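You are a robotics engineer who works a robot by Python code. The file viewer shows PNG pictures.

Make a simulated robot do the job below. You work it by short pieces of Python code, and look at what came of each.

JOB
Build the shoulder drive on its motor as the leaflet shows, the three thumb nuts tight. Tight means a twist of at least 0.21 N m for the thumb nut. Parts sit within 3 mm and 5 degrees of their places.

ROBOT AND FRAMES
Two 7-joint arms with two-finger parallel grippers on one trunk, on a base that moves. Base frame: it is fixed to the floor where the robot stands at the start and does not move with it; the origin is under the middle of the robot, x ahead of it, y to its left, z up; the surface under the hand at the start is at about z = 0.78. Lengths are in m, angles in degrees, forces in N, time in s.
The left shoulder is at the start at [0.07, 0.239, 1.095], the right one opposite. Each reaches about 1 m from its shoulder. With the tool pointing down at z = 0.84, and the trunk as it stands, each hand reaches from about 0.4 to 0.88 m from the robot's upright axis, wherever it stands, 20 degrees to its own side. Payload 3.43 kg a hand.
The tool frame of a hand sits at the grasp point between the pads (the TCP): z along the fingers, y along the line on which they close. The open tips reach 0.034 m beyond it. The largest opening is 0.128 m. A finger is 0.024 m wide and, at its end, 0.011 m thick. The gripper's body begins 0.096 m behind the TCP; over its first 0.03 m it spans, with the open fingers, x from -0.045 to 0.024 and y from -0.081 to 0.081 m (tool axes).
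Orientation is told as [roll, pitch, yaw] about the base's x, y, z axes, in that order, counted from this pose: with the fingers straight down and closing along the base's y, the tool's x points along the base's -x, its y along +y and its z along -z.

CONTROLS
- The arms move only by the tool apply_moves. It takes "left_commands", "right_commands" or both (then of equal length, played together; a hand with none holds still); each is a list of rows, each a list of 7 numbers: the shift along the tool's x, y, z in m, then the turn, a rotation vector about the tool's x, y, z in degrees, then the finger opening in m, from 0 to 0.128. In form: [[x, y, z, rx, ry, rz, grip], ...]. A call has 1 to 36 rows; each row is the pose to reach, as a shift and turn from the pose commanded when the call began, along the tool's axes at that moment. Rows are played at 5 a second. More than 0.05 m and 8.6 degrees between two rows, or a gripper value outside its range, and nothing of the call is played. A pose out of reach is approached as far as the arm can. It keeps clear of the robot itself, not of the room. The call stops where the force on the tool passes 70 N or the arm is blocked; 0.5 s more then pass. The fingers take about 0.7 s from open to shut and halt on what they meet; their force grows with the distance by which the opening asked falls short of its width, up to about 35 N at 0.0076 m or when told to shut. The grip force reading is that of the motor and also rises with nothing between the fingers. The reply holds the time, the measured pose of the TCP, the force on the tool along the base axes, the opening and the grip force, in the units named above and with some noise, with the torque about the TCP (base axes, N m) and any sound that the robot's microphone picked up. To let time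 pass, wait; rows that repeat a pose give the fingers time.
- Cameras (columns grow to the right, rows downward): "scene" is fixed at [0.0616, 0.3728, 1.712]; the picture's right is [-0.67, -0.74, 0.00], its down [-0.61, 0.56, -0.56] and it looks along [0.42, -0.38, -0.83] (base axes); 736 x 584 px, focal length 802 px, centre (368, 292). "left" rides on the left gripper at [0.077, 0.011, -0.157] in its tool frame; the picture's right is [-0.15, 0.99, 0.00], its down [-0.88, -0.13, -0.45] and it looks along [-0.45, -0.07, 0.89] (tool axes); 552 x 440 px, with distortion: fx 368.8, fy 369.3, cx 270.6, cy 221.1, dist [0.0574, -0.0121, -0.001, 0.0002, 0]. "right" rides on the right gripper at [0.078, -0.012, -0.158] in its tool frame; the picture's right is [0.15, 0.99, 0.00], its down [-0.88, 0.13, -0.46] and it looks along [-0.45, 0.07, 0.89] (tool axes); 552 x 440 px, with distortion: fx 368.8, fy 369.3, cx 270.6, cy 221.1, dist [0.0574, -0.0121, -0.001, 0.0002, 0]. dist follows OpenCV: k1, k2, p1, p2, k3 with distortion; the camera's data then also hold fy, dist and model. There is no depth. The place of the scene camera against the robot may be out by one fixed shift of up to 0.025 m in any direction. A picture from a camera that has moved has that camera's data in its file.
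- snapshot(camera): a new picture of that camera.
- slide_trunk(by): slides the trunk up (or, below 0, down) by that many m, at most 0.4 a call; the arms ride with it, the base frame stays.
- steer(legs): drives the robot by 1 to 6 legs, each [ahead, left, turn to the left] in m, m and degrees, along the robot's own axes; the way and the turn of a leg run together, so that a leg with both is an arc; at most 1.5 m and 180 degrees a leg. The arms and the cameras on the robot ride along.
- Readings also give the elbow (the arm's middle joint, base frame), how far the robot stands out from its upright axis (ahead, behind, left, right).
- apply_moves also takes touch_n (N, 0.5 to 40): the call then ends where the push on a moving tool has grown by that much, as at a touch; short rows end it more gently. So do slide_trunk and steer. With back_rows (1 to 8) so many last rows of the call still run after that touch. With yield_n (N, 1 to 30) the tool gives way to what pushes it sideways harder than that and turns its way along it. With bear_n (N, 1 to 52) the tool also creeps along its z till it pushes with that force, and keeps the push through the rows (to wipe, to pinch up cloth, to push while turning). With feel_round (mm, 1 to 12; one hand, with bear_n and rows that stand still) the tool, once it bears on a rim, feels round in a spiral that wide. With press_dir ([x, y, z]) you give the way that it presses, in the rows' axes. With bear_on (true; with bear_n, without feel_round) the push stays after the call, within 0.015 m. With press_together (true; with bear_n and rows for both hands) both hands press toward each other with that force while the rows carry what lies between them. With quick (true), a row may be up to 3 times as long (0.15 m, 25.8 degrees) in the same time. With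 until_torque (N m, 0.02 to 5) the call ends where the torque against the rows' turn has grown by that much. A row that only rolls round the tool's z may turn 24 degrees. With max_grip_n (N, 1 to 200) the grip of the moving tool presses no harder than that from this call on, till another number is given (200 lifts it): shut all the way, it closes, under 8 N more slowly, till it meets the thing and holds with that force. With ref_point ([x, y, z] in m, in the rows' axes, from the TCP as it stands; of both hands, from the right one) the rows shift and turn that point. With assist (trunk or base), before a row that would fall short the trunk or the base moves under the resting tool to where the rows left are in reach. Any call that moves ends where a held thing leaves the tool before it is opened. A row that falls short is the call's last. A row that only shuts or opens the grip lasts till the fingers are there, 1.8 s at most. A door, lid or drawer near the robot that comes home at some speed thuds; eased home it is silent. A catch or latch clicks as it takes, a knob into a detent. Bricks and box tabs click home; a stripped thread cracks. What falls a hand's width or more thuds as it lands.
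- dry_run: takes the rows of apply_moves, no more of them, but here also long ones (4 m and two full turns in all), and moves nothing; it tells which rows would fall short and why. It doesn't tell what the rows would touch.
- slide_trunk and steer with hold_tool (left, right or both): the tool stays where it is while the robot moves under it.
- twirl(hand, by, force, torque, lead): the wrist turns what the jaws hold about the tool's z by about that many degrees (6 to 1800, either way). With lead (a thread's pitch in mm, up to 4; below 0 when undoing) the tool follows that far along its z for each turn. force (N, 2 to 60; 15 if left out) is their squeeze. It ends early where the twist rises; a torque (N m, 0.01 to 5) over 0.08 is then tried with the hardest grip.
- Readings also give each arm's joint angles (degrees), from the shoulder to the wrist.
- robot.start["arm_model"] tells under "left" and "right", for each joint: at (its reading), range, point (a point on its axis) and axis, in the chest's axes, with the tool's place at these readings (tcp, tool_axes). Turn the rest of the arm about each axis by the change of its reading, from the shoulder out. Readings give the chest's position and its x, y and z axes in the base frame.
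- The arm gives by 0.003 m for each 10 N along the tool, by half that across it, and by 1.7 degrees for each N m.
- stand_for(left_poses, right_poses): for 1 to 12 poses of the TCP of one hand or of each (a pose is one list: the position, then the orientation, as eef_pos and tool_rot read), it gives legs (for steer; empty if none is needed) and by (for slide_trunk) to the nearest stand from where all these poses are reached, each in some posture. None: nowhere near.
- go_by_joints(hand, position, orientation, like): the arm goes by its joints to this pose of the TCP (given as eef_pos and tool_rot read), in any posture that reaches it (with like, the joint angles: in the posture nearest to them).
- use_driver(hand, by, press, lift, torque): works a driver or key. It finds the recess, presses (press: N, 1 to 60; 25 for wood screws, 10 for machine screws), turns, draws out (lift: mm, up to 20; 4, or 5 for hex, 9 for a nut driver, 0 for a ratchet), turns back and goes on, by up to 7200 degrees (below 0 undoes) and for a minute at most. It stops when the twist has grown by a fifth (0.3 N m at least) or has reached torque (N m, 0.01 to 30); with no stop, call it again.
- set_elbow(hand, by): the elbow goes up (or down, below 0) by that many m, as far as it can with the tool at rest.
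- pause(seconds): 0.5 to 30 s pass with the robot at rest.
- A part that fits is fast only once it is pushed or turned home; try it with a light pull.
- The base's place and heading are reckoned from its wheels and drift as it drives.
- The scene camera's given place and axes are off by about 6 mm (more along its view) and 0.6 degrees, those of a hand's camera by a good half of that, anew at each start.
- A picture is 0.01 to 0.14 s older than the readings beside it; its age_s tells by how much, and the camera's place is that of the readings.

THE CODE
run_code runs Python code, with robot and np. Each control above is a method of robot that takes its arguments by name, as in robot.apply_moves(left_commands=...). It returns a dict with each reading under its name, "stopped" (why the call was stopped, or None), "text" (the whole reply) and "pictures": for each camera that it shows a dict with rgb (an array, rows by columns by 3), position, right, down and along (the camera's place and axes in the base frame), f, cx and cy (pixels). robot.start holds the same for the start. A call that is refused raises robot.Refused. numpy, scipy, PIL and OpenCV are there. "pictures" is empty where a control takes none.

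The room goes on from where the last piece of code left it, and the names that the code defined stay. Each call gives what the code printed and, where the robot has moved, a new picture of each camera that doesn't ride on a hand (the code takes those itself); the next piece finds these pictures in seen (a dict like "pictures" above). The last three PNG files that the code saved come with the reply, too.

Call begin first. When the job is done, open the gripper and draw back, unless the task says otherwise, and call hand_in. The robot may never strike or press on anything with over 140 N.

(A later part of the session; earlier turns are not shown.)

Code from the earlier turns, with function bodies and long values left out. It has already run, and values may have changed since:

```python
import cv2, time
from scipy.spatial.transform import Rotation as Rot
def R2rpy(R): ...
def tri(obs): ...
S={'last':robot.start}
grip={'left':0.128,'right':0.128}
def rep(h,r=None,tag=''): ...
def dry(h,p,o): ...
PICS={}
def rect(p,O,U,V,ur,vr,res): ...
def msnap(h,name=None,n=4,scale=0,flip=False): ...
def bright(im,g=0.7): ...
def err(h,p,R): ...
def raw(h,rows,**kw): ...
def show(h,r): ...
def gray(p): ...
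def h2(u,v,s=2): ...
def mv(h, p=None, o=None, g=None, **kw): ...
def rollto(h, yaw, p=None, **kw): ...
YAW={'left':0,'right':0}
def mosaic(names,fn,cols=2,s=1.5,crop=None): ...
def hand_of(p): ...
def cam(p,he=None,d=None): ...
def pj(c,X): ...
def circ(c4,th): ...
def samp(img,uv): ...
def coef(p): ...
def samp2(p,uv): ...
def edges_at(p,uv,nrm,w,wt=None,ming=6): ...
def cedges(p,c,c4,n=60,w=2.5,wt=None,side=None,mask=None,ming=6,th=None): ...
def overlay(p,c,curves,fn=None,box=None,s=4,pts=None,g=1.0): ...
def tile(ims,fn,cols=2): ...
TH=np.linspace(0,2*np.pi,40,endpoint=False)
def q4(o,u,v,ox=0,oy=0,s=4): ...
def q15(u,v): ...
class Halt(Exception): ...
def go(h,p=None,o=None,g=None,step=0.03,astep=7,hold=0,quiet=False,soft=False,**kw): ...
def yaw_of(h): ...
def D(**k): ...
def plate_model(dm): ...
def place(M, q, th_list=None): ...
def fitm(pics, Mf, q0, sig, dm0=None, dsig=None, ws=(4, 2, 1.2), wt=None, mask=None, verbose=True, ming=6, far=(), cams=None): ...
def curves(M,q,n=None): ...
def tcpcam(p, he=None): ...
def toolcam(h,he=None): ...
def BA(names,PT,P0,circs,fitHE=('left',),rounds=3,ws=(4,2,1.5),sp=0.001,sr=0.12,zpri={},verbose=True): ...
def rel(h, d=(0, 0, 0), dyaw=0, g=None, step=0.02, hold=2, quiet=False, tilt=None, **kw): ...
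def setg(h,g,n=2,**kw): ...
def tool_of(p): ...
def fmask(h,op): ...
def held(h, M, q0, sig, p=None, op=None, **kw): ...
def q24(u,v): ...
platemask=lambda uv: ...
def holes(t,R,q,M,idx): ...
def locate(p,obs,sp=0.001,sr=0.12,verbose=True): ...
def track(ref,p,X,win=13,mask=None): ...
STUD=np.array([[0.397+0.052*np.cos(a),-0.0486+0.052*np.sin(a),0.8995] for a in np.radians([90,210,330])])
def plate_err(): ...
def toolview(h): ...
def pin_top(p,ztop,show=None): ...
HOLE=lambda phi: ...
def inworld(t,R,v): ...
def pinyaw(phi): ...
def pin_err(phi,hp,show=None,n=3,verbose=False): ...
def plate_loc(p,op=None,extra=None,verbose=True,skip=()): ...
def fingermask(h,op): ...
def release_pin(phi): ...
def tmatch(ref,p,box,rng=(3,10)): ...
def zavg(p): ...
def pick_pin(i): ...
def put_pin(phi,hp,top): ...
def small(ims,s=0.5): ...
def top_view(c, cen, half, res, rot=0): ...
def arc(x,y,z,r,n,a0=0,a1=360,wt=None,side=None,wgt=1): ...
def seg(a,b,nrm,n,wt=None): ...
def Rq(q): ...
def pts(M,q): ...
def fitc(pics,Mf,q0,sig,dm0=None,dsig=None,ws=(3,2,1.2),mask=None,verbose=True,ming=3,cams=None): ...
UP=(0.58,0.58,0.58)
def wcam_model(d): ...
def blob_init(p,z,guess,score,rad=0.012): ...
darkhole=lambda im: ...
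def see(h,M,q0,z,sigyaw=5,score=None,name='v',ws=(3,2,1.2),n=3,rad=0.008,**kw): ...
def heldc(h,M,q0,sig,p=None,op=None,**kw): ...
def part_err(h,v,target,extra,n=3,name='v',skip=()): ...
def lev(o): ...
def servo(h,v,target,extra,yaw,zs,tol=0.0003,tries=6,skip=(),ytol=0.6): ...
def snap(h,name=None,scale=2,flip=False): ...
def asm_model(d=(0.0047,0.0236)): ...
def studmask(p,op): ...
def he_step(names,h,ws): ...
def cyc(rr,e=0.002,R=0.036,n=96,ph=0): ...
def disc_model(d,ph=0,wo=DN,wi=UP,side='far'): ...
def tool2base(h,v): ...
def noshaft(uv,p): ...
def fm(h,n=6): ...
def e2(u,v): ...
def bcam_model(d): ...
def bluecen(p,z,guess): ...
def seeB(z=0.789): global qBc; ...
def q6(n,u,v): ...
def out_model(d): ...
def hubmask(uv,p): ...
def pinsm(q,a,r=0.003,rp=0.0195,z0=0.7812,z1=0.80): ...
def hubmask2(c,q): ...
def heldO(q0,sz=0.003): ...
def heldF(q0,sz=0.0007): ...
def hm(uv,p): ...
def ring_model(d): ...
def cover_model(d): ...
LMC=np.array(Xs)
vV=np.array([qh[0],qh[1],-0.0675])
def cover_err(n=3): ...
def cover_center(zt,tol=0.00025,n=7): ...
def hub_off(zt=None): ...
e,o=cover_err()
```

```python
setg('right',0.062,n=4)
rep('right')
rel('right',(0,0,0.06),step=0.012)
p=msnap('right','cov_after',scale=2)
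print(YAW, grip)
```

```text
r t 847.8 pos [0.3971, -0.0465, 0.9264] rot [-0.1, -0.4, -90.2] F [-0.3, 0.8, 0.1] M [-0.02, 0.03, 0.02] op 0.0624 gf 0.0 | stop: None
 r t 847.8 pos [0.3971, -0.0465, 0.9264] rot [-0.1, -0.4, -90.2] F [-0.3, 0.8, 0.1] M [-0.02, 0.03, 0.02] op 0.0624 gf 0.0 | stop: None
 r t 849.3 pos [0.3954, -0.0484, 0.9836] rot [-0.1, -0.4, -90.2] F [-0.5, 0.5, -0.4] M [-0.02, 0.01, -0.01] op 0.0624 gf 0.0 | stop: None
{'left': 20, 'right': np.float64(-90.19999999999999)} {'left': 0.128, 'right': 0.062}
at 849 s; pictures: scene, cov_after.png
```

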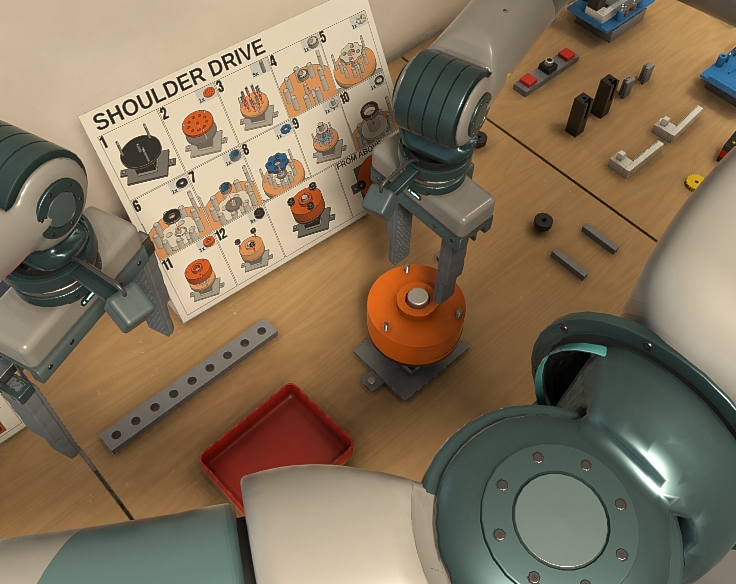

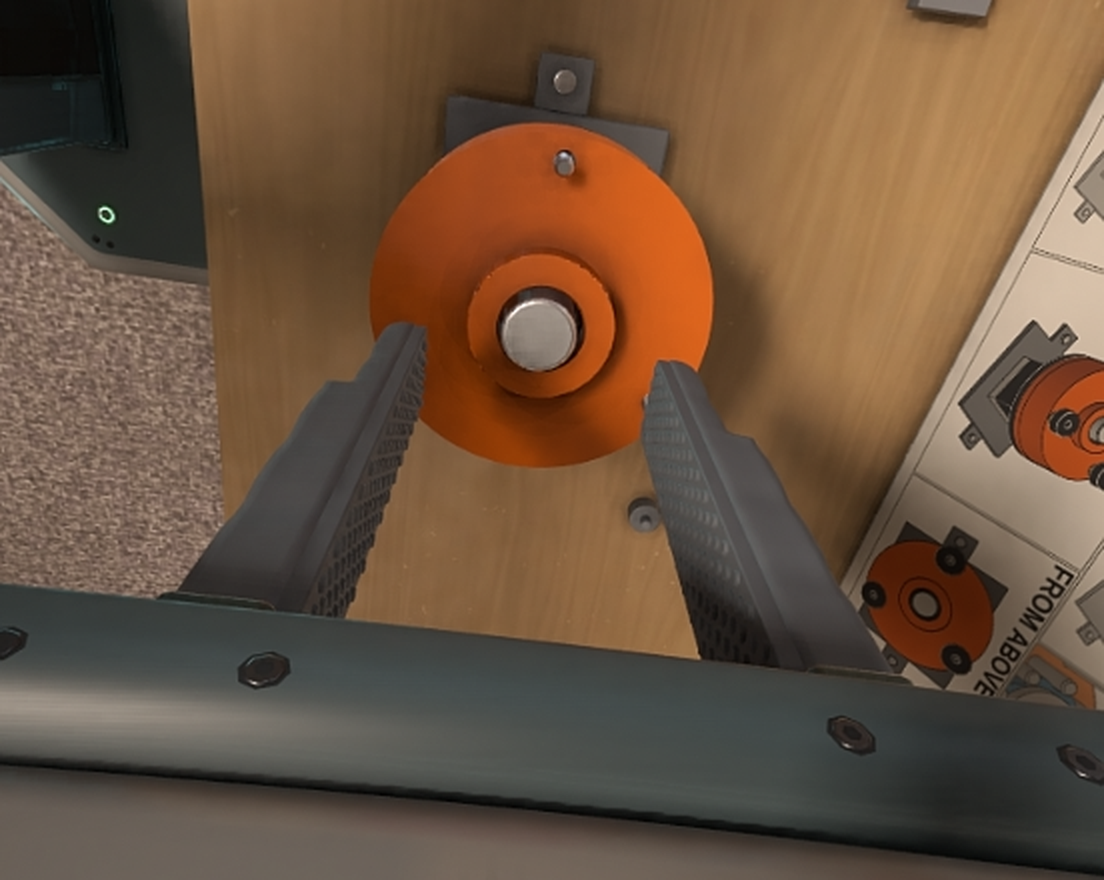

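```python
mv('right',[0.419,-0.337,0.985],o=-90,g=0.06)
mv('right',[0.419,-0.337,0.86],o=-90,g=0.06)
p=msnap('right','nB0',scale=2)
c=cam(p)
uv=pj(c,np.array([[0.419,-0.337,0.797]]))
print(uv)
from PIL import Image
u,v=np.array(uv).ravel()[:2]
im=Image.fromarray(p['rgb'].astype(np.uint8)).crop((int(u-50),int(v-50),int(u+50),int(v+50))).resize((900,900),Image.BICUBIC)
im=Image.fromarray((255*(np.array(im)/255.)**0.55).astype(np.uint8)); im.save('nz.png')
```

```text
r t 852.7 pos [0.42, -0.3367, 0.9837] rot [0.1, 0.1, -90.1] F [0.6, 0.2, 0.5] M [-0.02, -0.01, -0.01] op 0.0603 gf 0.1 | stop: None
 r t 854.3 pos [0.4153, -0.3362, 0.8593] rot [-0.2, 0.0, -89.6] F [-0.1, -0.5, 0.3] M [0.02, -0.01, 0.0] op 0.0603 gf 0.0 | stop: None
[[273.2363 175.8038]]
at 854 s; pictures: scene, nB0.png, nz.png
```

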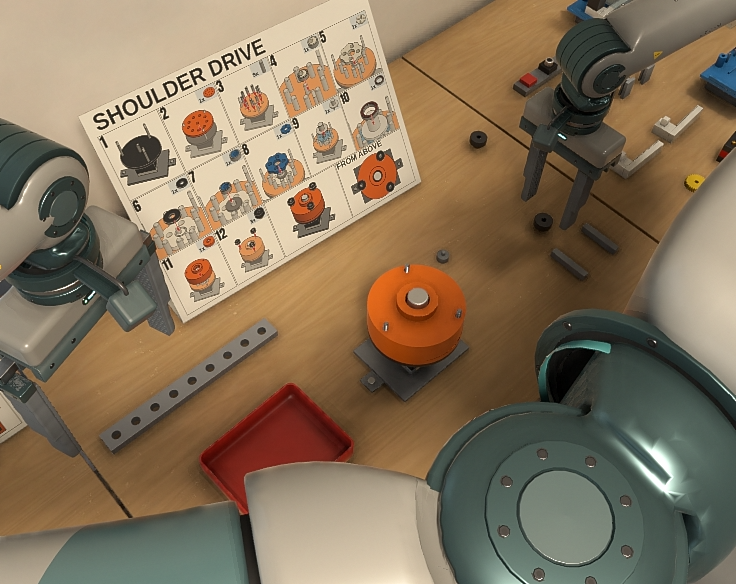

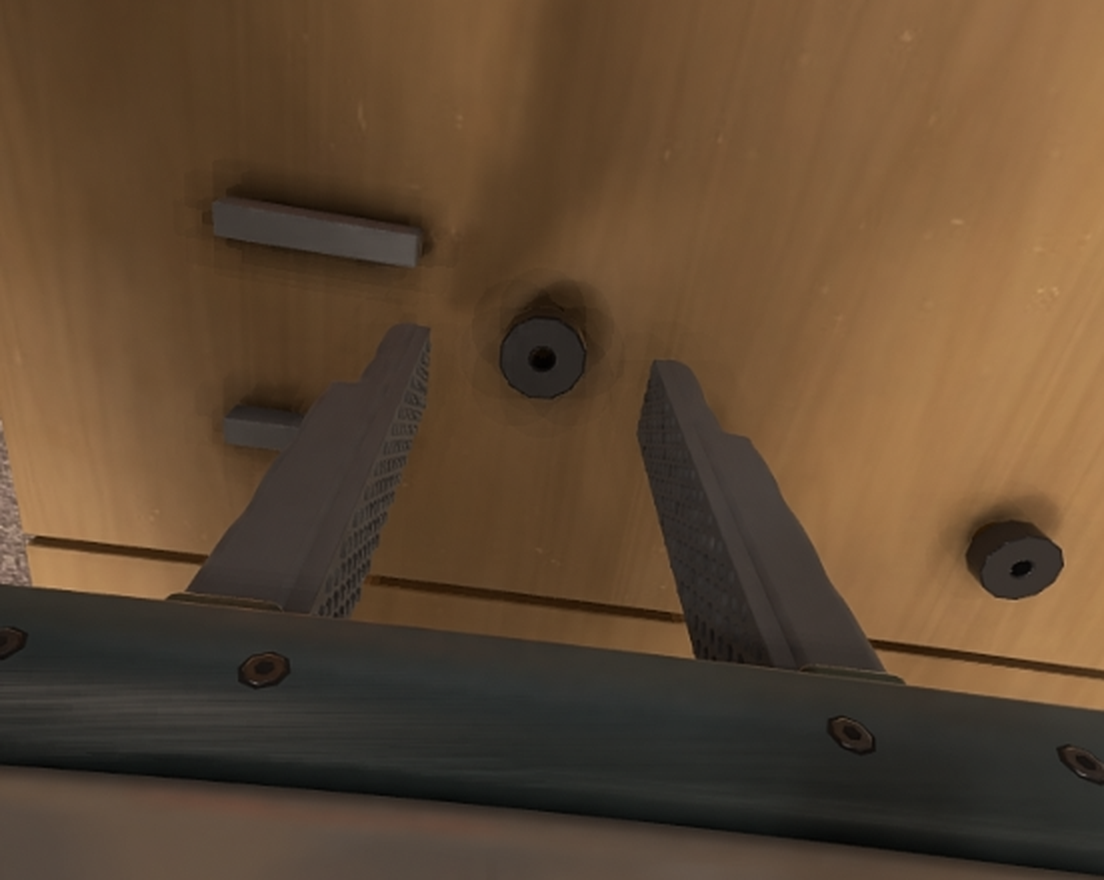

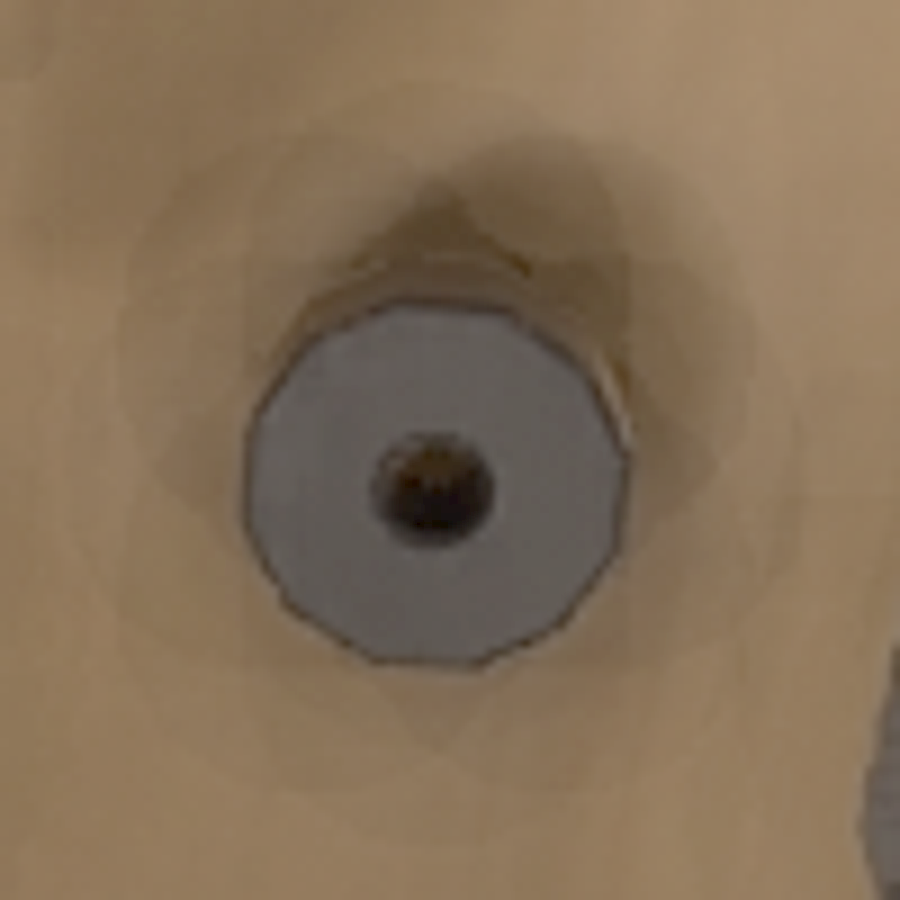

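```python
def zoom(p,X,fn=None,h=40,size=640,g=0.55):
    c=cam(p); u,v=np.array(pj(c,np.array([X]))).ravel()[:2]
    u0,v0=int(u-h),int(v-h)
    im=Image.fromarray(np.clip(p['rgb'],0,255).astype(np.uint8)).crop((u0,v0,u0+2*h,v0+2*h)).resize((size,size),Image.BICUBIC)
    im=Image.fromarray((255*(np.array(im)/255.)**g).astype(np.uint8))
    if fn: im.save(fn)
    return im,(u0,v0,size/(2*h))
mv('right',[0.419,-0.337,0.90],o=-90)
rollto('right',0,[0.419,-0.337,0.90])
mv('right',[0.419,-0.337,0.86],o=0)
p1=msnap('right','nB1')
mv('right',[0.419,-0.337,0.90],o=0)
print(dry('right',[0.50,-0.37,0.86],[0,-40,0]))
ims=[zoom(p1,[0.419,-0.337,0.797])[0],zoom(PICS['nB0'],[0.599,-0.388,0.797])[0]]
W=Image.new('RGB',(1280,640)); [W.paste(im,(640*i,0)) for i,im in enumerate(ims)]; W.save('nz.png')
```

```text
r t 855.3 pos [0.4205, -0.3361, 0.899] rot [0.1, 0.2, -90.3] F [-0.2, -0.4, -0.5] M [0.02, 0.02, -0.02] op 0.0603 gf 0.1 | stop: None
 r t 858.2 pos [0.4208, -0.3387, 0.9022] rot [0.2, -0.1, 0.2] F [-0.3, 0.2, 0.5] M [-0.03, -0.01, -0.05] op 0.0603 gf 0.1 | stop: None
 r t 859.1 pos [0.4193, -0.3373, 0.8592] rot [-0.4, -0.3, 0.1] F [-0.2, -0.2, -0.5] M [-0.01, 0.0, -0.03] op 0.0603 gf 0.0 | stop: None
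 r t 860.1 pos [0.4184, -0.3367, 0.8998] rot [0.1, 0.1, 0.0] F [0.2, -0.2, -0.3] M [0.04, 0.02, 0.02] op 0.0603 gf 0.1 | stop: None
every row is in reach
{'stopped': None, 'text': 'every row is in reach', 'every row is in reach': '', 'pictures': {}}
at 860 s; pictures: scene, nz.png
```

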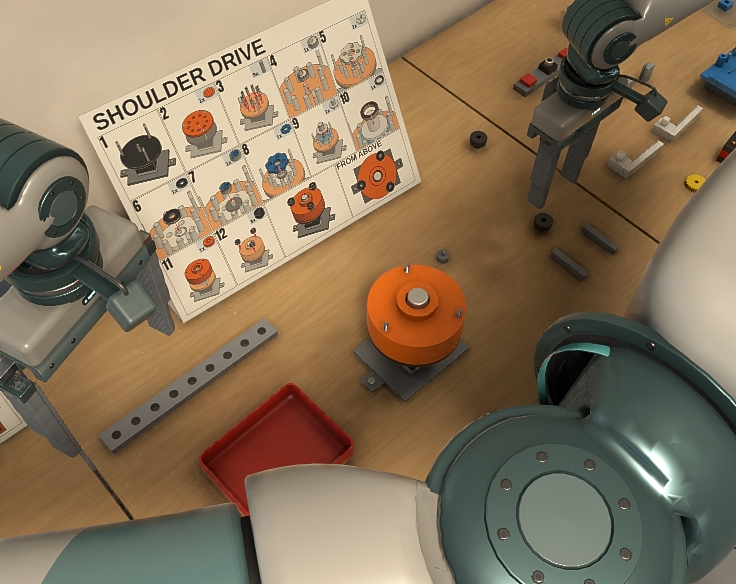

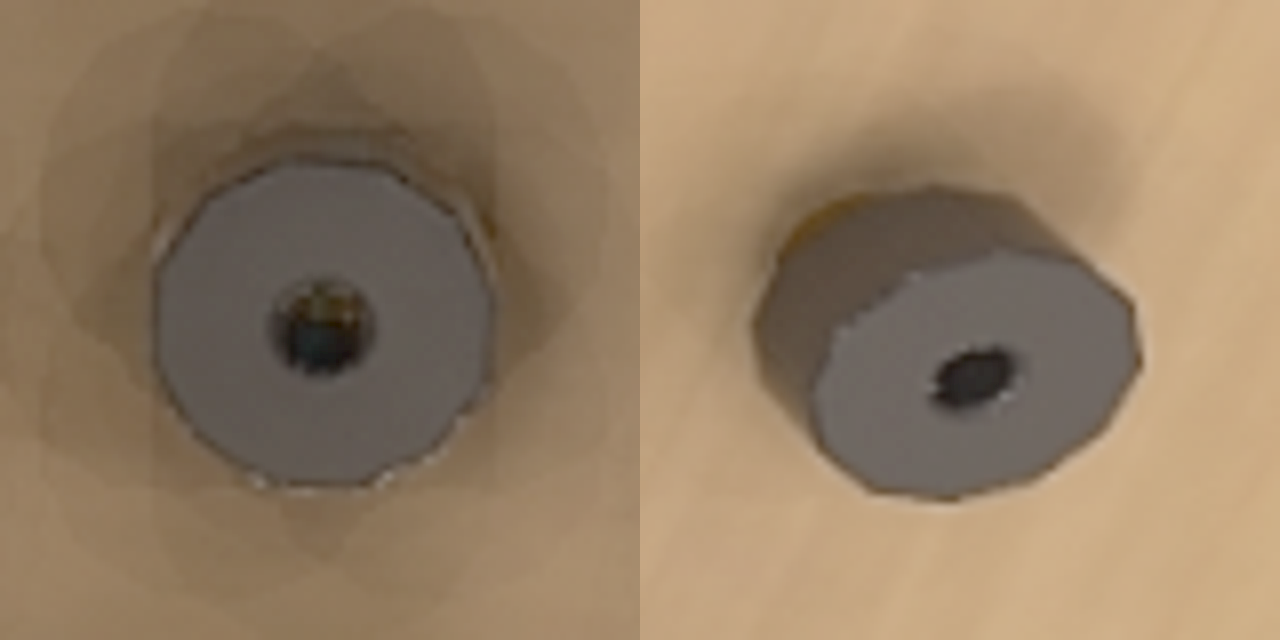

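```python
mv('right',[0.54,-0.385,0.90],o=[0,-20,0])
mv('right',[0.55,-0.385,0.865],o=[0,-50,0])
p2=msnap('right','nC2',scale=2)
zoom(p2,[0.599,-0.388,0.79],'nz.png',h=36,size=900)
mv('right',[0.55,-0.385,0.90],o=[0,-25,0])
mv('right',[0.599,-0.388,0.90],o=0)
mv('right',[0.599,-0.388,0.86],o=0)
p3=msnap('right','nC0')
mv('right',[0.599,-0.388,0.90],o=0)
```

```text
r t 861.5 pos [0.5417, -0.3854, 0.9013] rot [-0.1, -19.8, -0.2] F [-0.4, 0.4, -0.1] M [0.0, 0.04, -0.01] op 0.0603 gf 0.1 | stop: None
 r t 865.9 pos [0.5485, -0.3857, 0.8636] rot [0.0, -50.1, 0.1] F [0.0, -0.2, 0.0] M [0.03, -0.02, 0.01] op 0.0603 gf 0.1 | stop: None
 r t 867.5 pos [0.5505, -0.3833, 0.9007] rot [0.3, -25.1, -0.4] F [-0.2, -0.1, 0.8] M [0.0, 0.01, 0.0] op 0.0603 gf 0.1 | stop: None
 r t 869.0 pos [0.5986, -0.3884, 0.8993] rot [0.2, 0.2, 0.2] F [0.6, -0.1, -0.3] M [-0.02, 0.01, -0.02] op 0.0603 gf 0.0 | stop: None
 r t 869.9 pos [0.5988, -0.3889, 0.8593] rot [-0.1, 0.0, 0.1] F [-0.2, 0.3, 0.6] M [0.01, 0.03, 0.03] op 0.0603 gf 0.1 | stop: None
 r t 871.1 pos [0.5984, -0.386, 0.9016] rot [-0.2, -0.2, 0.1] F [-0.5, 0.1, -0.3] M [0.02, -0.02, 0.02] op 0.0603 gf 0.0 | stop: None
at 871 s; pictures: scene, nC2.png, nz.png
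```

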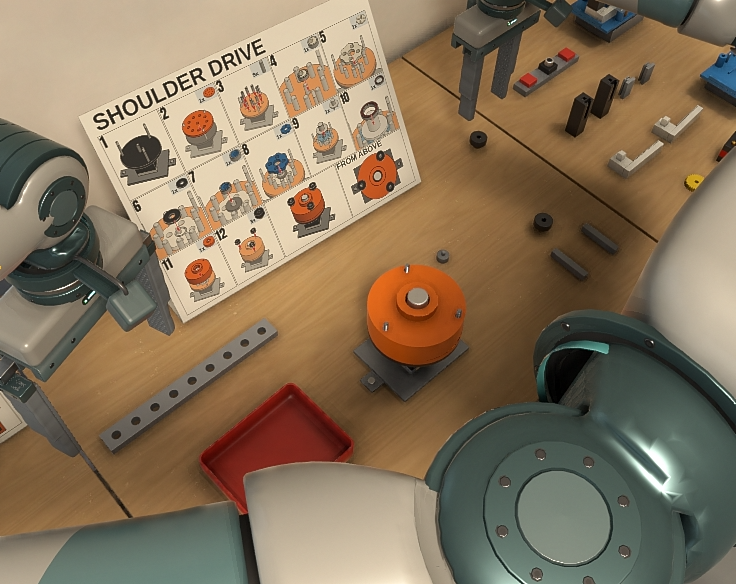

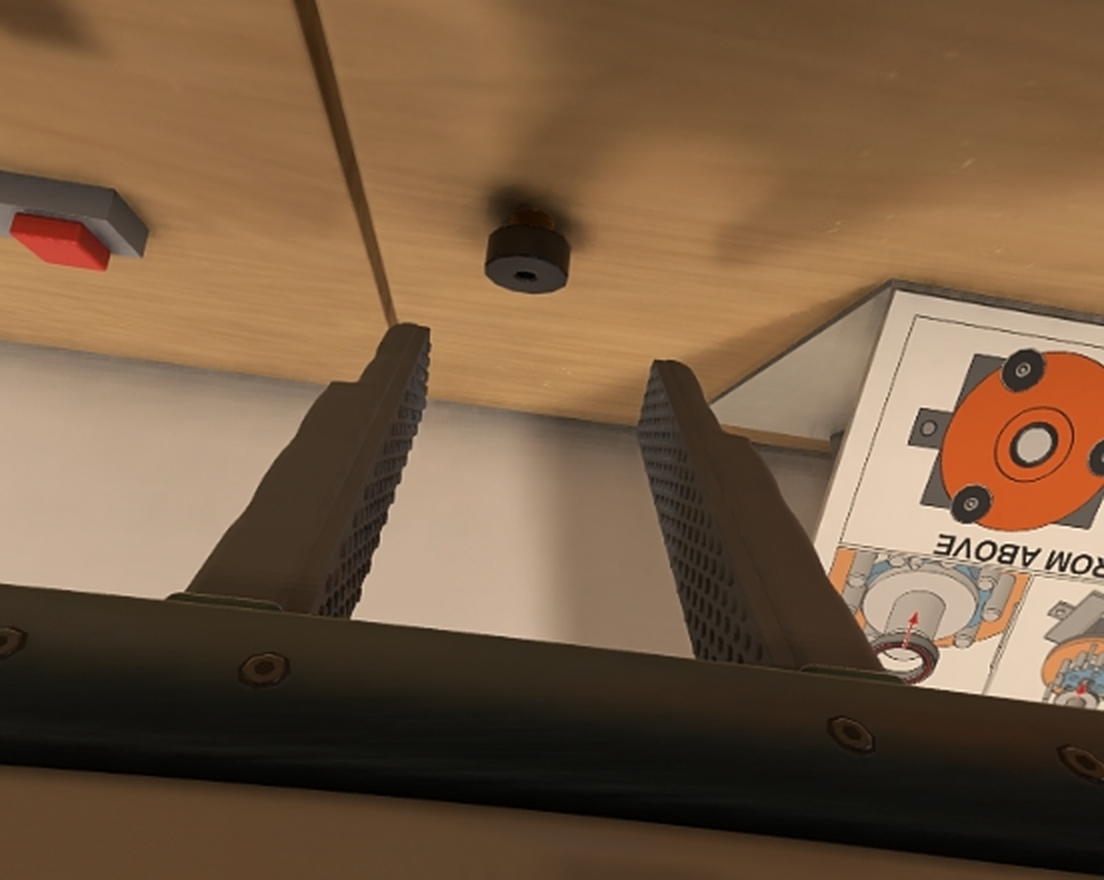

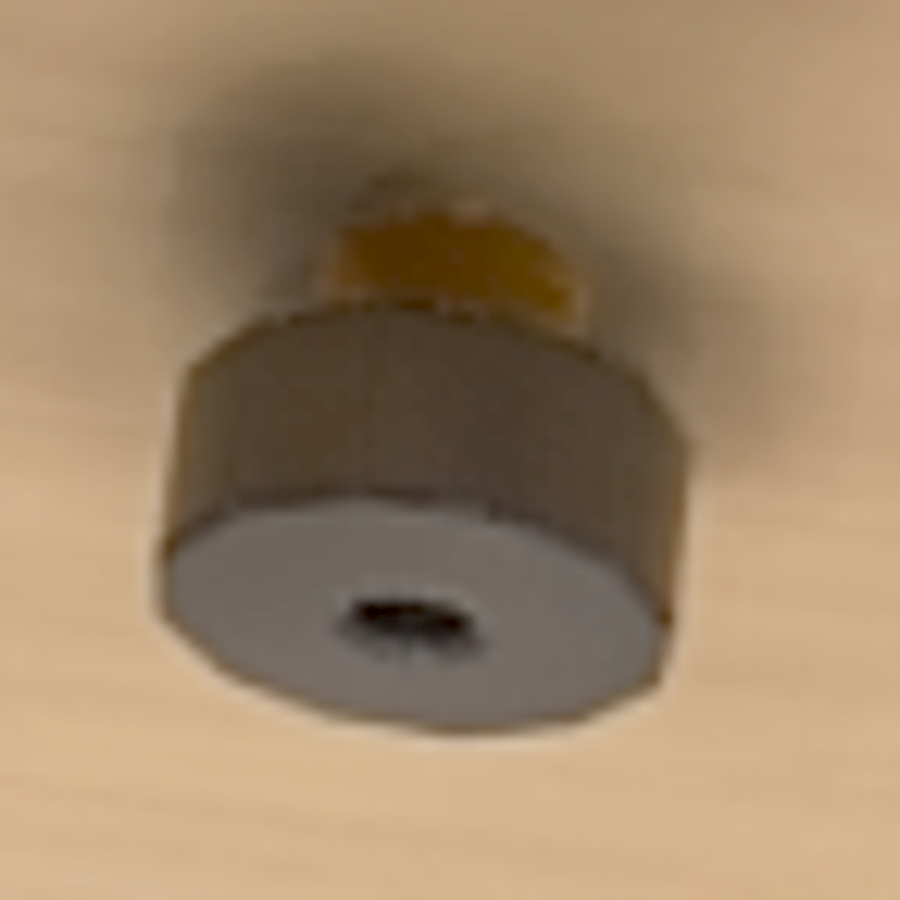

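```python
def gon(z,rf,n=5,side=None,wt=None):
    out=[]
    for k in range(12):
        a=np.radians(30*k); nn=np.array([np.cos(a),np.sin(a),0]); tt=np.array([-np.sin(a),np.cos(a),0]); hw=rf*np.tan(np.radians(15))*0.85
        s=seg(nn*rf-tt*hw+[0,0,z],nn*rf+tt*hw+[0,0,z],nn,n,wt); s['side']=side; out.append(s)
    return [dict(X=np.vstack([s['X'] for s in out]),N=np.vstack([s['N'] for s in out]),wt=wt,side=side)]
def nut_model(d):
    rf,rh,hk=d
    return gon(0,rf,side='far',wt=UP)+gon(-hk,rf,side='near',wt=UP)+[arc(0,0,0,rh,20,wt=UP)]
c2=cam(p2); im,(u0,v0,s)=zoom(p2,[0.599,-0.388,0.79],h=36,size=900)
px=lambda x,y:(u0+(x+0.5)/s-0.5,v0+(y+0.5)/s-0.5)
c3=cam(p3); 
im3,(a0,b0,s3)=zoom(p3,[0.599,-0.388,0.80],h=36,size=900)
sc_dark=lambda im:-cv2.GaussianBlur(im.sum(2),(0,0),2)
h3=blob_init(p3,0.80,[0.599,-0.388],sc_dark,0.008); print(h3)
print(tri([(c2,px(412,622)),(c3,pj(c3,h3)[0])]))
for ph in (0,10,20):
    q,d=fitc([p2,p3],nut_model,[*h3[:2],0.80,ph,0,0],[.004,.004,.004,20,1e-3,1e-3],[0.0125,0.0035,0.011],[.002,.001,.003],ws=(5,3,2,1.2))
M=nut_model(d)
extra=[circ([q[0],q[1],q[2]-0.02,0.0065],TH)]
tile([overlay(p2,c2,pts(M,q)+extra,s=8,g=0.6),overlay(p3,c3,pts(M,q),s=8,g=0.6)],'nz.png')
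```

```text
[ 0.5981 -0.389   0.8   ]
(array([ 0.5983, -0.3893,  0.7994]), [array([0.4, 0.1]), array([-0.4, -0.1])])
q [ 0.5978 -0.3896  0.7997] [ 0.38 -0.   -0.  ] dm [13.48  3.29 10.56] mad 0.14 n 147 in 135
q [ 0.5978 -0.3896  0.7997] [ 0.45 -0.   -0.  ] dm [13.48  3.3  10.56] mad 0.15 n 147 in 134
q [ 0.5978 -0.3897  0.7996] [29.89 -0.   -0.  ] dm [13.53  3.29 10.51] mad 0.14 n 160 in 145
at 871 s; pictures: nz.png
```

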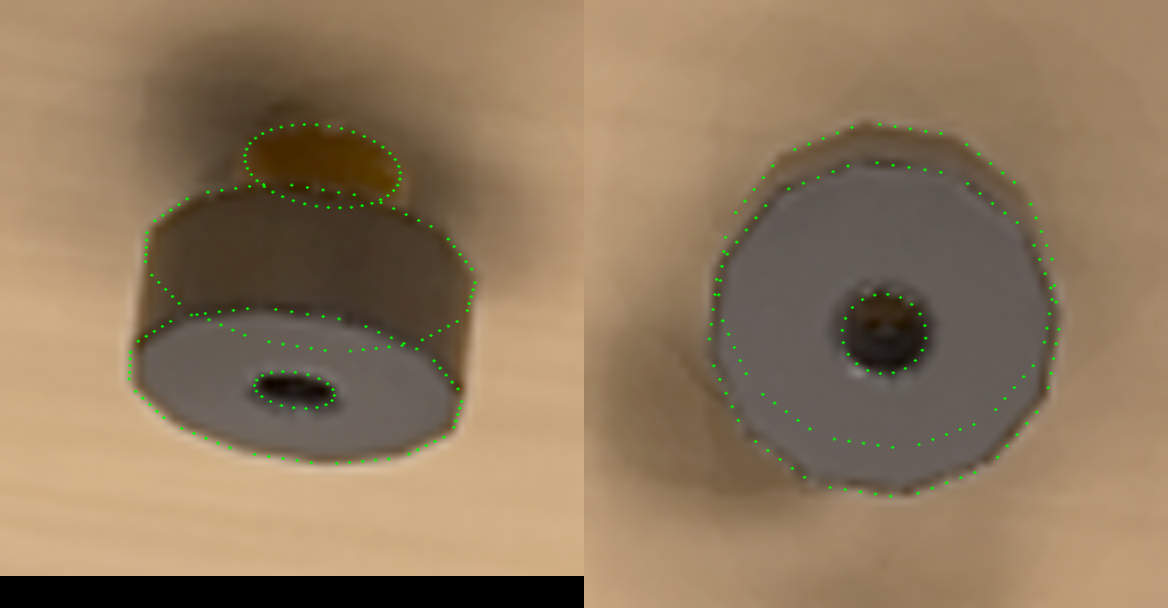

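```python
MN=nut_model([0.0135,0.0033,0.0105])
def nut_err(h,q,depth=0.007,n=3):
    q,t,R=see(h,MN,q,0.800,sigyaw=10,ws=(4,2.5,1.5,1.2),n=n,verbose=False)
    g=inworld(t,R,[0,0,-0.034+depth]); o=R2rpy(R)
    # follow the tool axis down to the nut top
    e=g-q[:3]; dy=(q[3]-o[2]+15)%30-15
    print('  nut',np.round(q[:4],4),'err',np.round(e*1000,2),'rpy',np.round(o,2),'dy %.1f'%dy,'mad %.2f n %d'%(np.median(abs(fitc.b)),len(fitc.b)))
    return q,e,o,dy
def nut_servo(h,q,zs,tol=0.0003,tries=6):
    for zt in zs:
        q,e,o,dy=nut_err(h,q,n=2); tl=lev(o)
        rel(h,[-e[0],-e[1],zt-e[2]],dyaw=dy if abs(dy)>0.5 else 0,tilt=tl if np.hypot(*tl)>0.3 and zt>0.003 else None,step=0.008,quiet=True)
    for k in range(tries):
        q,e,o,dy=nut_err(h,q)
        if np.hypot(e[0],e[1])<tol and abs(e[2]-zs[-1])<0.0008 or k==tries-1: break
        rel(h,[-e[0]*0.7,-e[1]*0.7,np.clip(zs[-1]-e[2],-0.002,0.002)],quiet=True)
    return q,e
mv('right',[0.598,-0.3895,0.86],o=0,g=0.044)
qC,e=nut_servo('right',[0.5978,-0.3896,0.8,0.4,0,0],[0.012,0.0])
rep('right')
overlay(PICS['v'],cam(PICS['v']),pts(MN,qC),'nz.png',box=(200,130,350,260),s=6,g=0.6);
```

```text
r t 872.1 pos [0.5981, -0.3907, 0.8592] rot [-0.1, 0.2, -0.4] F [0.1, 0.6, 0.2] M [0.0, 0.0, 0.03] op 0.0446 gf 0.0 | stop: None
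  nut [ 0.5966 -0.3903  0.8     0.8639] err [ 0.98 -0.28 32.9 ] rpy [-0.21  0.06 -0.35] dy 1.2 mad 0.14 n 76
  nut [ 0.5979 -0.3891  0.8     0.8005] err [-0.18  0.48 12.17] rpy [-0.17  0.19  1.25] dy -0.4 mad 0.15 n 65
  nut [ 0.5973 -0.3895  0.8     3.385 ] err [-0.16 -0.26 -1.18] rpy [-0.14  0.2   1.24] dy 2.1 mad 0.21 n 65
  nut [ 0.5976 -0.3887  0.8     4.8876] err [1.06 0.35 0.15] rpy [-0.15  0.23  1.26] dy 3.6 mad 0.21 n 64
  nut [ 0.5977 -0.3888  0.8     4.4693] err [0.54 0.37 0.25] rpy [-0.14  0.23  1.26] dy 3.2 mad 0.24 n 59
  nut [ 0.5981 -0.3907  0.8    -1.0666] err [-0.76  0.26 -0.17] rpy [-0.25  0.24  1.18] dy -2.2 mad 0.14 n 64
  nut [ 0.5979 -0.3892  0.8     0.0462] err [-0.75 -0.69  1.39] rpy [-0.16  0.31  1.19] dy -1.1 mad 0.14 n 65
  nut [ 0.5975 -0.3888  0.8     0.9245] err [0.17 0.   0.16] rpy [-0.1   0.21  1.17] dy -0.2 mad 0.14 n 63
 r t 877.7 pos [0.599, -0.3903, 0.8273] rot [-0.2, 0.2, 1.1] F [-0.1, -0.5, 0.3] M [0.01, 0.0, 0.03] op 0.0446 gf 0.1 | stop: None
at 878 s; pictures: scene, nz.png
```

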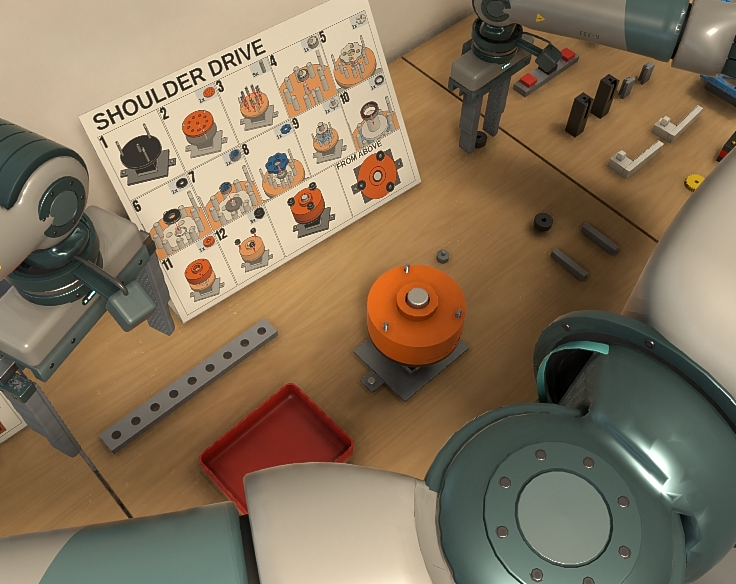

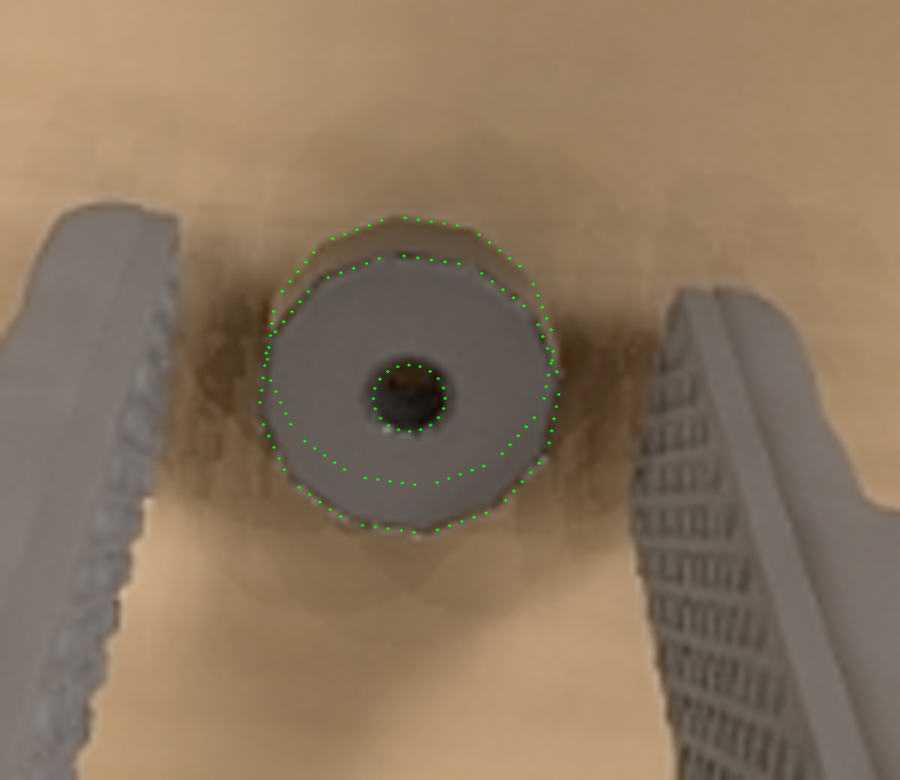

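```python
setg('right',0.032,n=2)
setg('right',0.0,n=4,max_grip_n=7)
setg('right',0.0,n=3,max_grip_n=25)
rel('right',(0,0,0.01),step=0.004)
rel('right',(0,0,0.06),step=0.02)
def nut_held(h):
    q,_=heldc(h,MN,[0,0,-0.027,0,0,0],[.003,.002,.001,6,0.5,0.5],ws=(4,2.5,1.5,1.2))
    overlay(heldc.p,heldc.c,pts(MN,q),'nz.png',box=(200,130,350,260),s=6,g=0.6)
    return q
qh=nut_held('right')
```

```text
r t 878.4 pos [0.5981, -0.3905, 0.8252] rot [-0.1, 0.4, 1.3] F [-1.0, -1.0, -0.4] M [-0.01, 0.0, 0.0] op 0.0325 gf 0.1 | stop: None
 r t 879.8 pos [0.5976, -0.3903, 0.8252] rot [0.2, 0.1, 1.1] F [0.0, -0.8, 0.5] M [0.01, 0.0, -0.01] op 0.0271 gf 8.6 | stop: None
 r t 880.5 pos [0.5979, -0.391, 0.8253] rot [0.1, 0.2, 1.1] F [-1.0, 0.2, -0.1] M [0.02, -0.02, -0.01] op 0.0265 gf 23.0 | stop: None
 r t 881.6 pos [0.5968, -0.3906, 0.837] rot [0.2, 0.2, 1.1] F [0.5, -0.3, -0.1] M [-0.03, 0.0, -0.02] op 0.0265 gf 23.8 | stop: None
 r t 882.9 pos [0.5977, -0.3904, 0.8952] rot [0.2, 0.2, 1.1] F [0.0, -0.2, -0.1] M [-0.01, -0.05, 0.03] op 0.0265 gf 22.7 | stop: None
q [-0.0006  0.0003 -0.027 ] [-1.2  -0.25  0.11] dm [] mad 0.07 n 58 in 57
at 883 s; pictures: scene, nz.png
```

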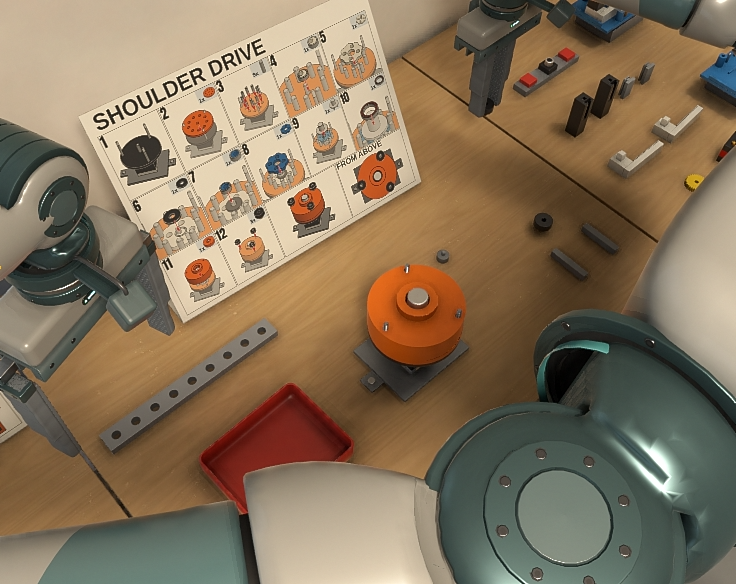

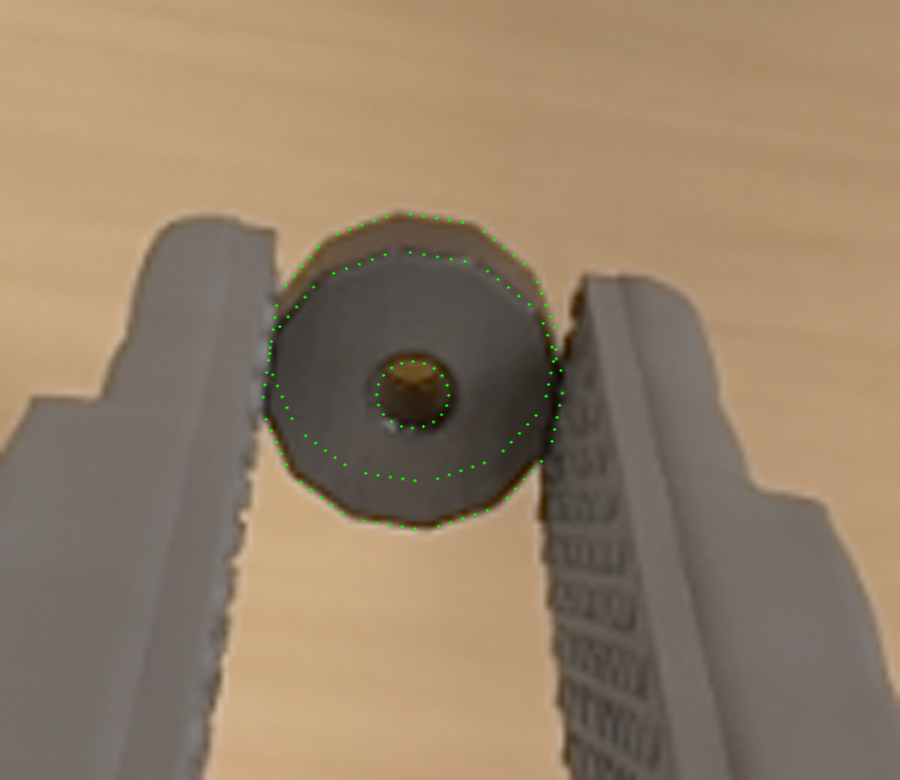

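```python
mv('right',[0.56,-0.33,0.985],o=0)
mv('right',[0.442,-0.10,0.985],o=0)
views=[((0.452,-0.0746,0.975),0,'k0'),((0.442,-0.0746,0.975),60,'k1'),((0.42,-0.09,0.975),-60,'k2'),((0.40,-0.10,0.975),-120,'k3')]
for P,y,nm in views:
    rollto('right',y,P); msnap('right',nm,n=4)
mosaic(['k0','k1','k2','k3'],'nz.png',cols=2,s=1.3)
```

```text
r t 884.4 pos [0.5611, -0.3293, 0.983] rot [-0.3, 0.0, -0.3] F [-0.3, 0.0, 0.0] M [0.0, -0.01, 0.01] op 0.0265 gf 23.6 | stop: None
 r t 887.0 pos [0.442, -0.0986, 0.9891] rot [0.2, 0.2, 0.2] F [-0.2, 0.0, -0.1] M [0.04, -0.02, -0.01] op 0.0265 gf 23.6 | stop: None
 r t 888.6 pos [0.4513, -0.0756, 0.974] rot [-0.2, -0.1, 0.2] F [1.3, 0.5, 0.2] M [0.01, -0.03, -0.04] op 0.0265 gf 23.8 | stop: None
 r t 890.8 pos [0.4401, -0.0769, 0.9744] rot [0.0, 0.2, 59.8] F [0.0, -0.3, -0.4] M [-0.02, -0.02, 0.0] op 0.0265 gf 23.0 | stop: None
 r t 894.4 pos [0.4212, -0.089, 0.9751] rot [0.1, 0.2, -59.9] F [0.4, -0.1, 0.7] M [0.0, 0.04, 0.03] op 0.0265 gf 23.9 | stop: None
 r t 896.6 pos [0.3994, -0.1005, 0.9749] rot [0.1, -0.1, -120.2] F [-0.2, 0.3, -0.2] M [-0.01, -0.02, -0.01] op 0.0265 gf 23.8 | stop: None
at 897 s; pictures: scene, nz.png
```

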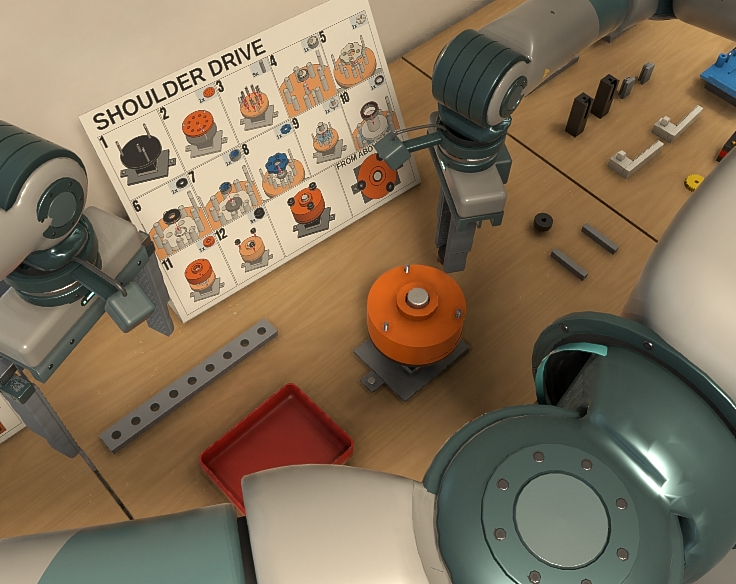

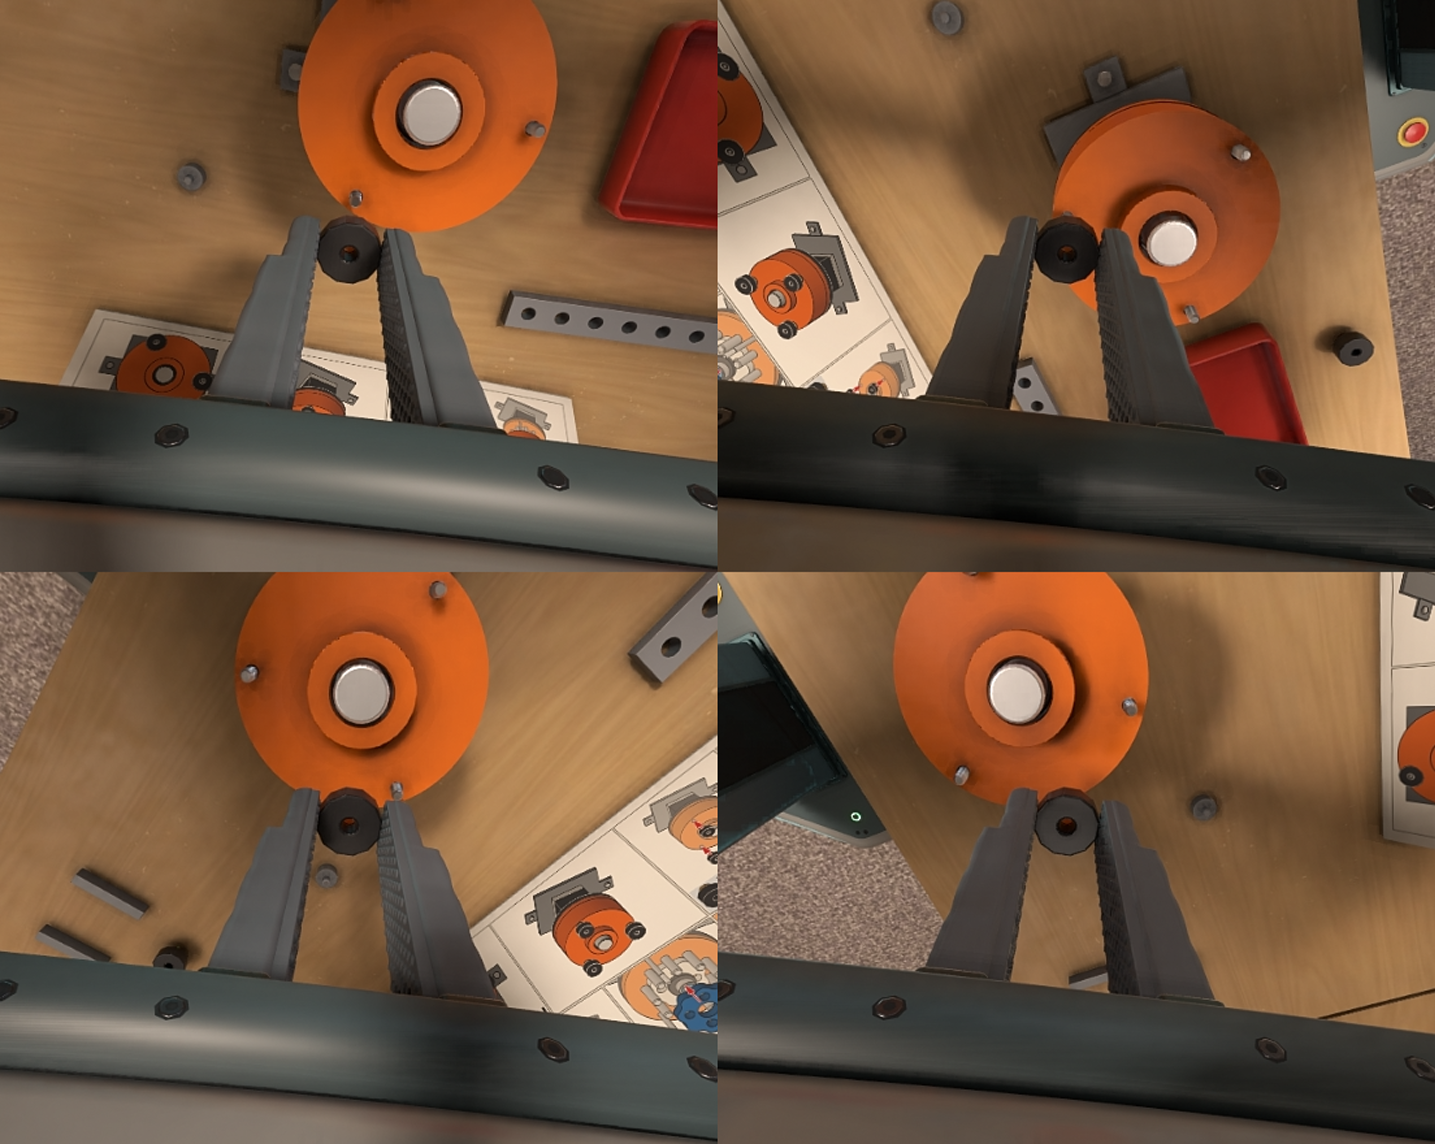

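```python
CV=np.array([0.3970,-0.0485,0.891])
def covM(d):
    hb,rb,rbo,hh,rh=d
    return [arc(0,0,0,0.06,150,side='far',wt=(-0.9,0.5,0.4)),arc(0,0,hb,rb,60,side='far'),arc(0,0,hb,rbo,40,wt=(1,0,0))]
dK=[0.012,0.0249,0.0146,0.019,0.0124]
def cov_mask(p,op,nut=True,done=()):
    h=hand_of(p); c=cam(p); m=fingermask(h,op+0.001)
    def block(cc,x,y,z0,z1,r):
        cv2.fillConvexPoly(m,cv2.convexHull(pj(cc,np.vstack([circ([x,y,z,r],TH) for z in(z0,z1)])).astype(np.float32)).round().astype(np.int32),0)
    for s in STUD: block(c,s[0],s[1],0.891,0.905,0.0065)
    for i in done: block(c,STUD[i][0],STUD[i][1],0.899,0.913,0.0175)
    block(c,CV[0],CV[1],0.903,0.911,0.0128)
    if nut: block(toolview(h),0,0,-0.039,-0.025,0.016)
    return lambda uv,p=None: m[np.clip(uv[:,1].round().astype(int),0,439),np.clip(uv[:,0].round().astype(int),0,551)]>0
def cov_loc(p,op=0.027,nut=True,done=(),verbose=True,free=False):
    p.pop('d',None); c=cam(p)
    mk=cov_mask(p,op,nut,done)
    q,_=fitc([p],covM(dK)[:1],[*CV,0,0,0],[.003,.003,.002,1e-4,0.15,0.15],ws=(7,4),mask=mk,verbose=False)
    q[4:]=0
    q,d=fitc([p],covM,q,[.003,.003,.002,1e-4,0.15,0.15],dK,[.001,.0005,.0005,1e-7,1e-7] if free else None,ws=(2.5,1.8,1.2),mask=mk,verbose=verbose)
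    R=Rq(q); pos=CV+R.T@(c['position']-q[:3]); p['d']=np.r_[pos-c['position'],Rot.from_matrix(R.T).as_rotvec()]
    return tool_of(p)
ims=[]
for nm in ['k0','k1','k2','k3']:
    p=PICS[nm]; cov_loc(p,free=True); cov_loc(p)
    c=cam(p)
    for s in STUD:
        u,v=pj(c,s)[0]
        if 12<u<540 and 12<v<300:
            ims.append(overlay(p,c,[circ([s[0],s[1],s[2],0.0024],TH[::4]),circ([s[0],s[1],0.891,0.003],TH[::4])],box=(int(u-12),int(v-14),int(u+12),int(v+10)),s=12))
tile(ims,'nz.png',cols=4)
p=PICS['k1']; overlay(p,cam(p),pts(covM(dK),[*CV,0,0,0]),'nz2.png',s=4);
```

```text
q [ 0.3963 -0.0464  0.8929] [ 0.   -0.08 -0.15] dm [11.54 24.81 15.13 19.   12.4 ] mad 0.07 n 164 in 163
q [ 0.3962 -0.0465  0.8927] [ 0.    0.15 -0.37] dm [12.  24.9 14.6 19.  12.4] mad 0.11 n 156 in 132
q [ 0.3955 -0.0474  0.8933] [ 0.    0.16 -0.04] dm [12.17 24.68 15.2  19.   12.4 ] mad 0.07 n 95 in 93
q [ 0.3956 -0.0476  0.8933] [-0.    0.41  0.13] dm [12.  24.9 14.6 19.  12.4] mad 0.10 n 95 in 85
q [ 0.3951 -0.0474  0.8923] [-0.   -0.17  0.02] dm [11.01 24.94 15.15 19.   12.4 ] mad 0.07 n 166 in 164
q [ 0.395  -0.0473  0.8922] [ 0.   -0.37 -0.29] dm [12.  24.9 14.6 19.  12.4] mad 0.10 n 164 in 141
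Traceback (most recent call last):
  File "code108", line 30, in <module>
    ims.append(overlay(p,c,[circ([s[0],s[1],s[2],0.0024],TH[::4]),circ([s[0],s[1],0.891,0.003],TH[::4])],box=(int(u-12),int(v-14),int(u+12),int(v+10)),s=12))
               ~~~~~~~^^^^^^^^^^^^^^^^^^^^^^^^^^^^^^^^^^^^^^^^^^^^^^^^^^^^^^^^^^^^^^^^^^^^^^^^^^^^^^^^^^^^^^^^^^^^^^^^^^^^^^^^^^^^^^^^^^^^^^^^^^^^^^^^^^^^^^
  File "code14", line 49, in overlay
    im=cv2.resize(im[box[1]:box[3],box[0]:box[2]],None,fx=s,fy=s,interpolation=cv2.INTER_CUBIC)
cv2.error: OpenCV(4.12.0) /io/opencv/modules/imgproc/src/resize.cpp:4208: error: (-215:Assertion failed) !ssize.empty() in function 'resize'
at 897 s; pictures: none, as the robot has not moved
```

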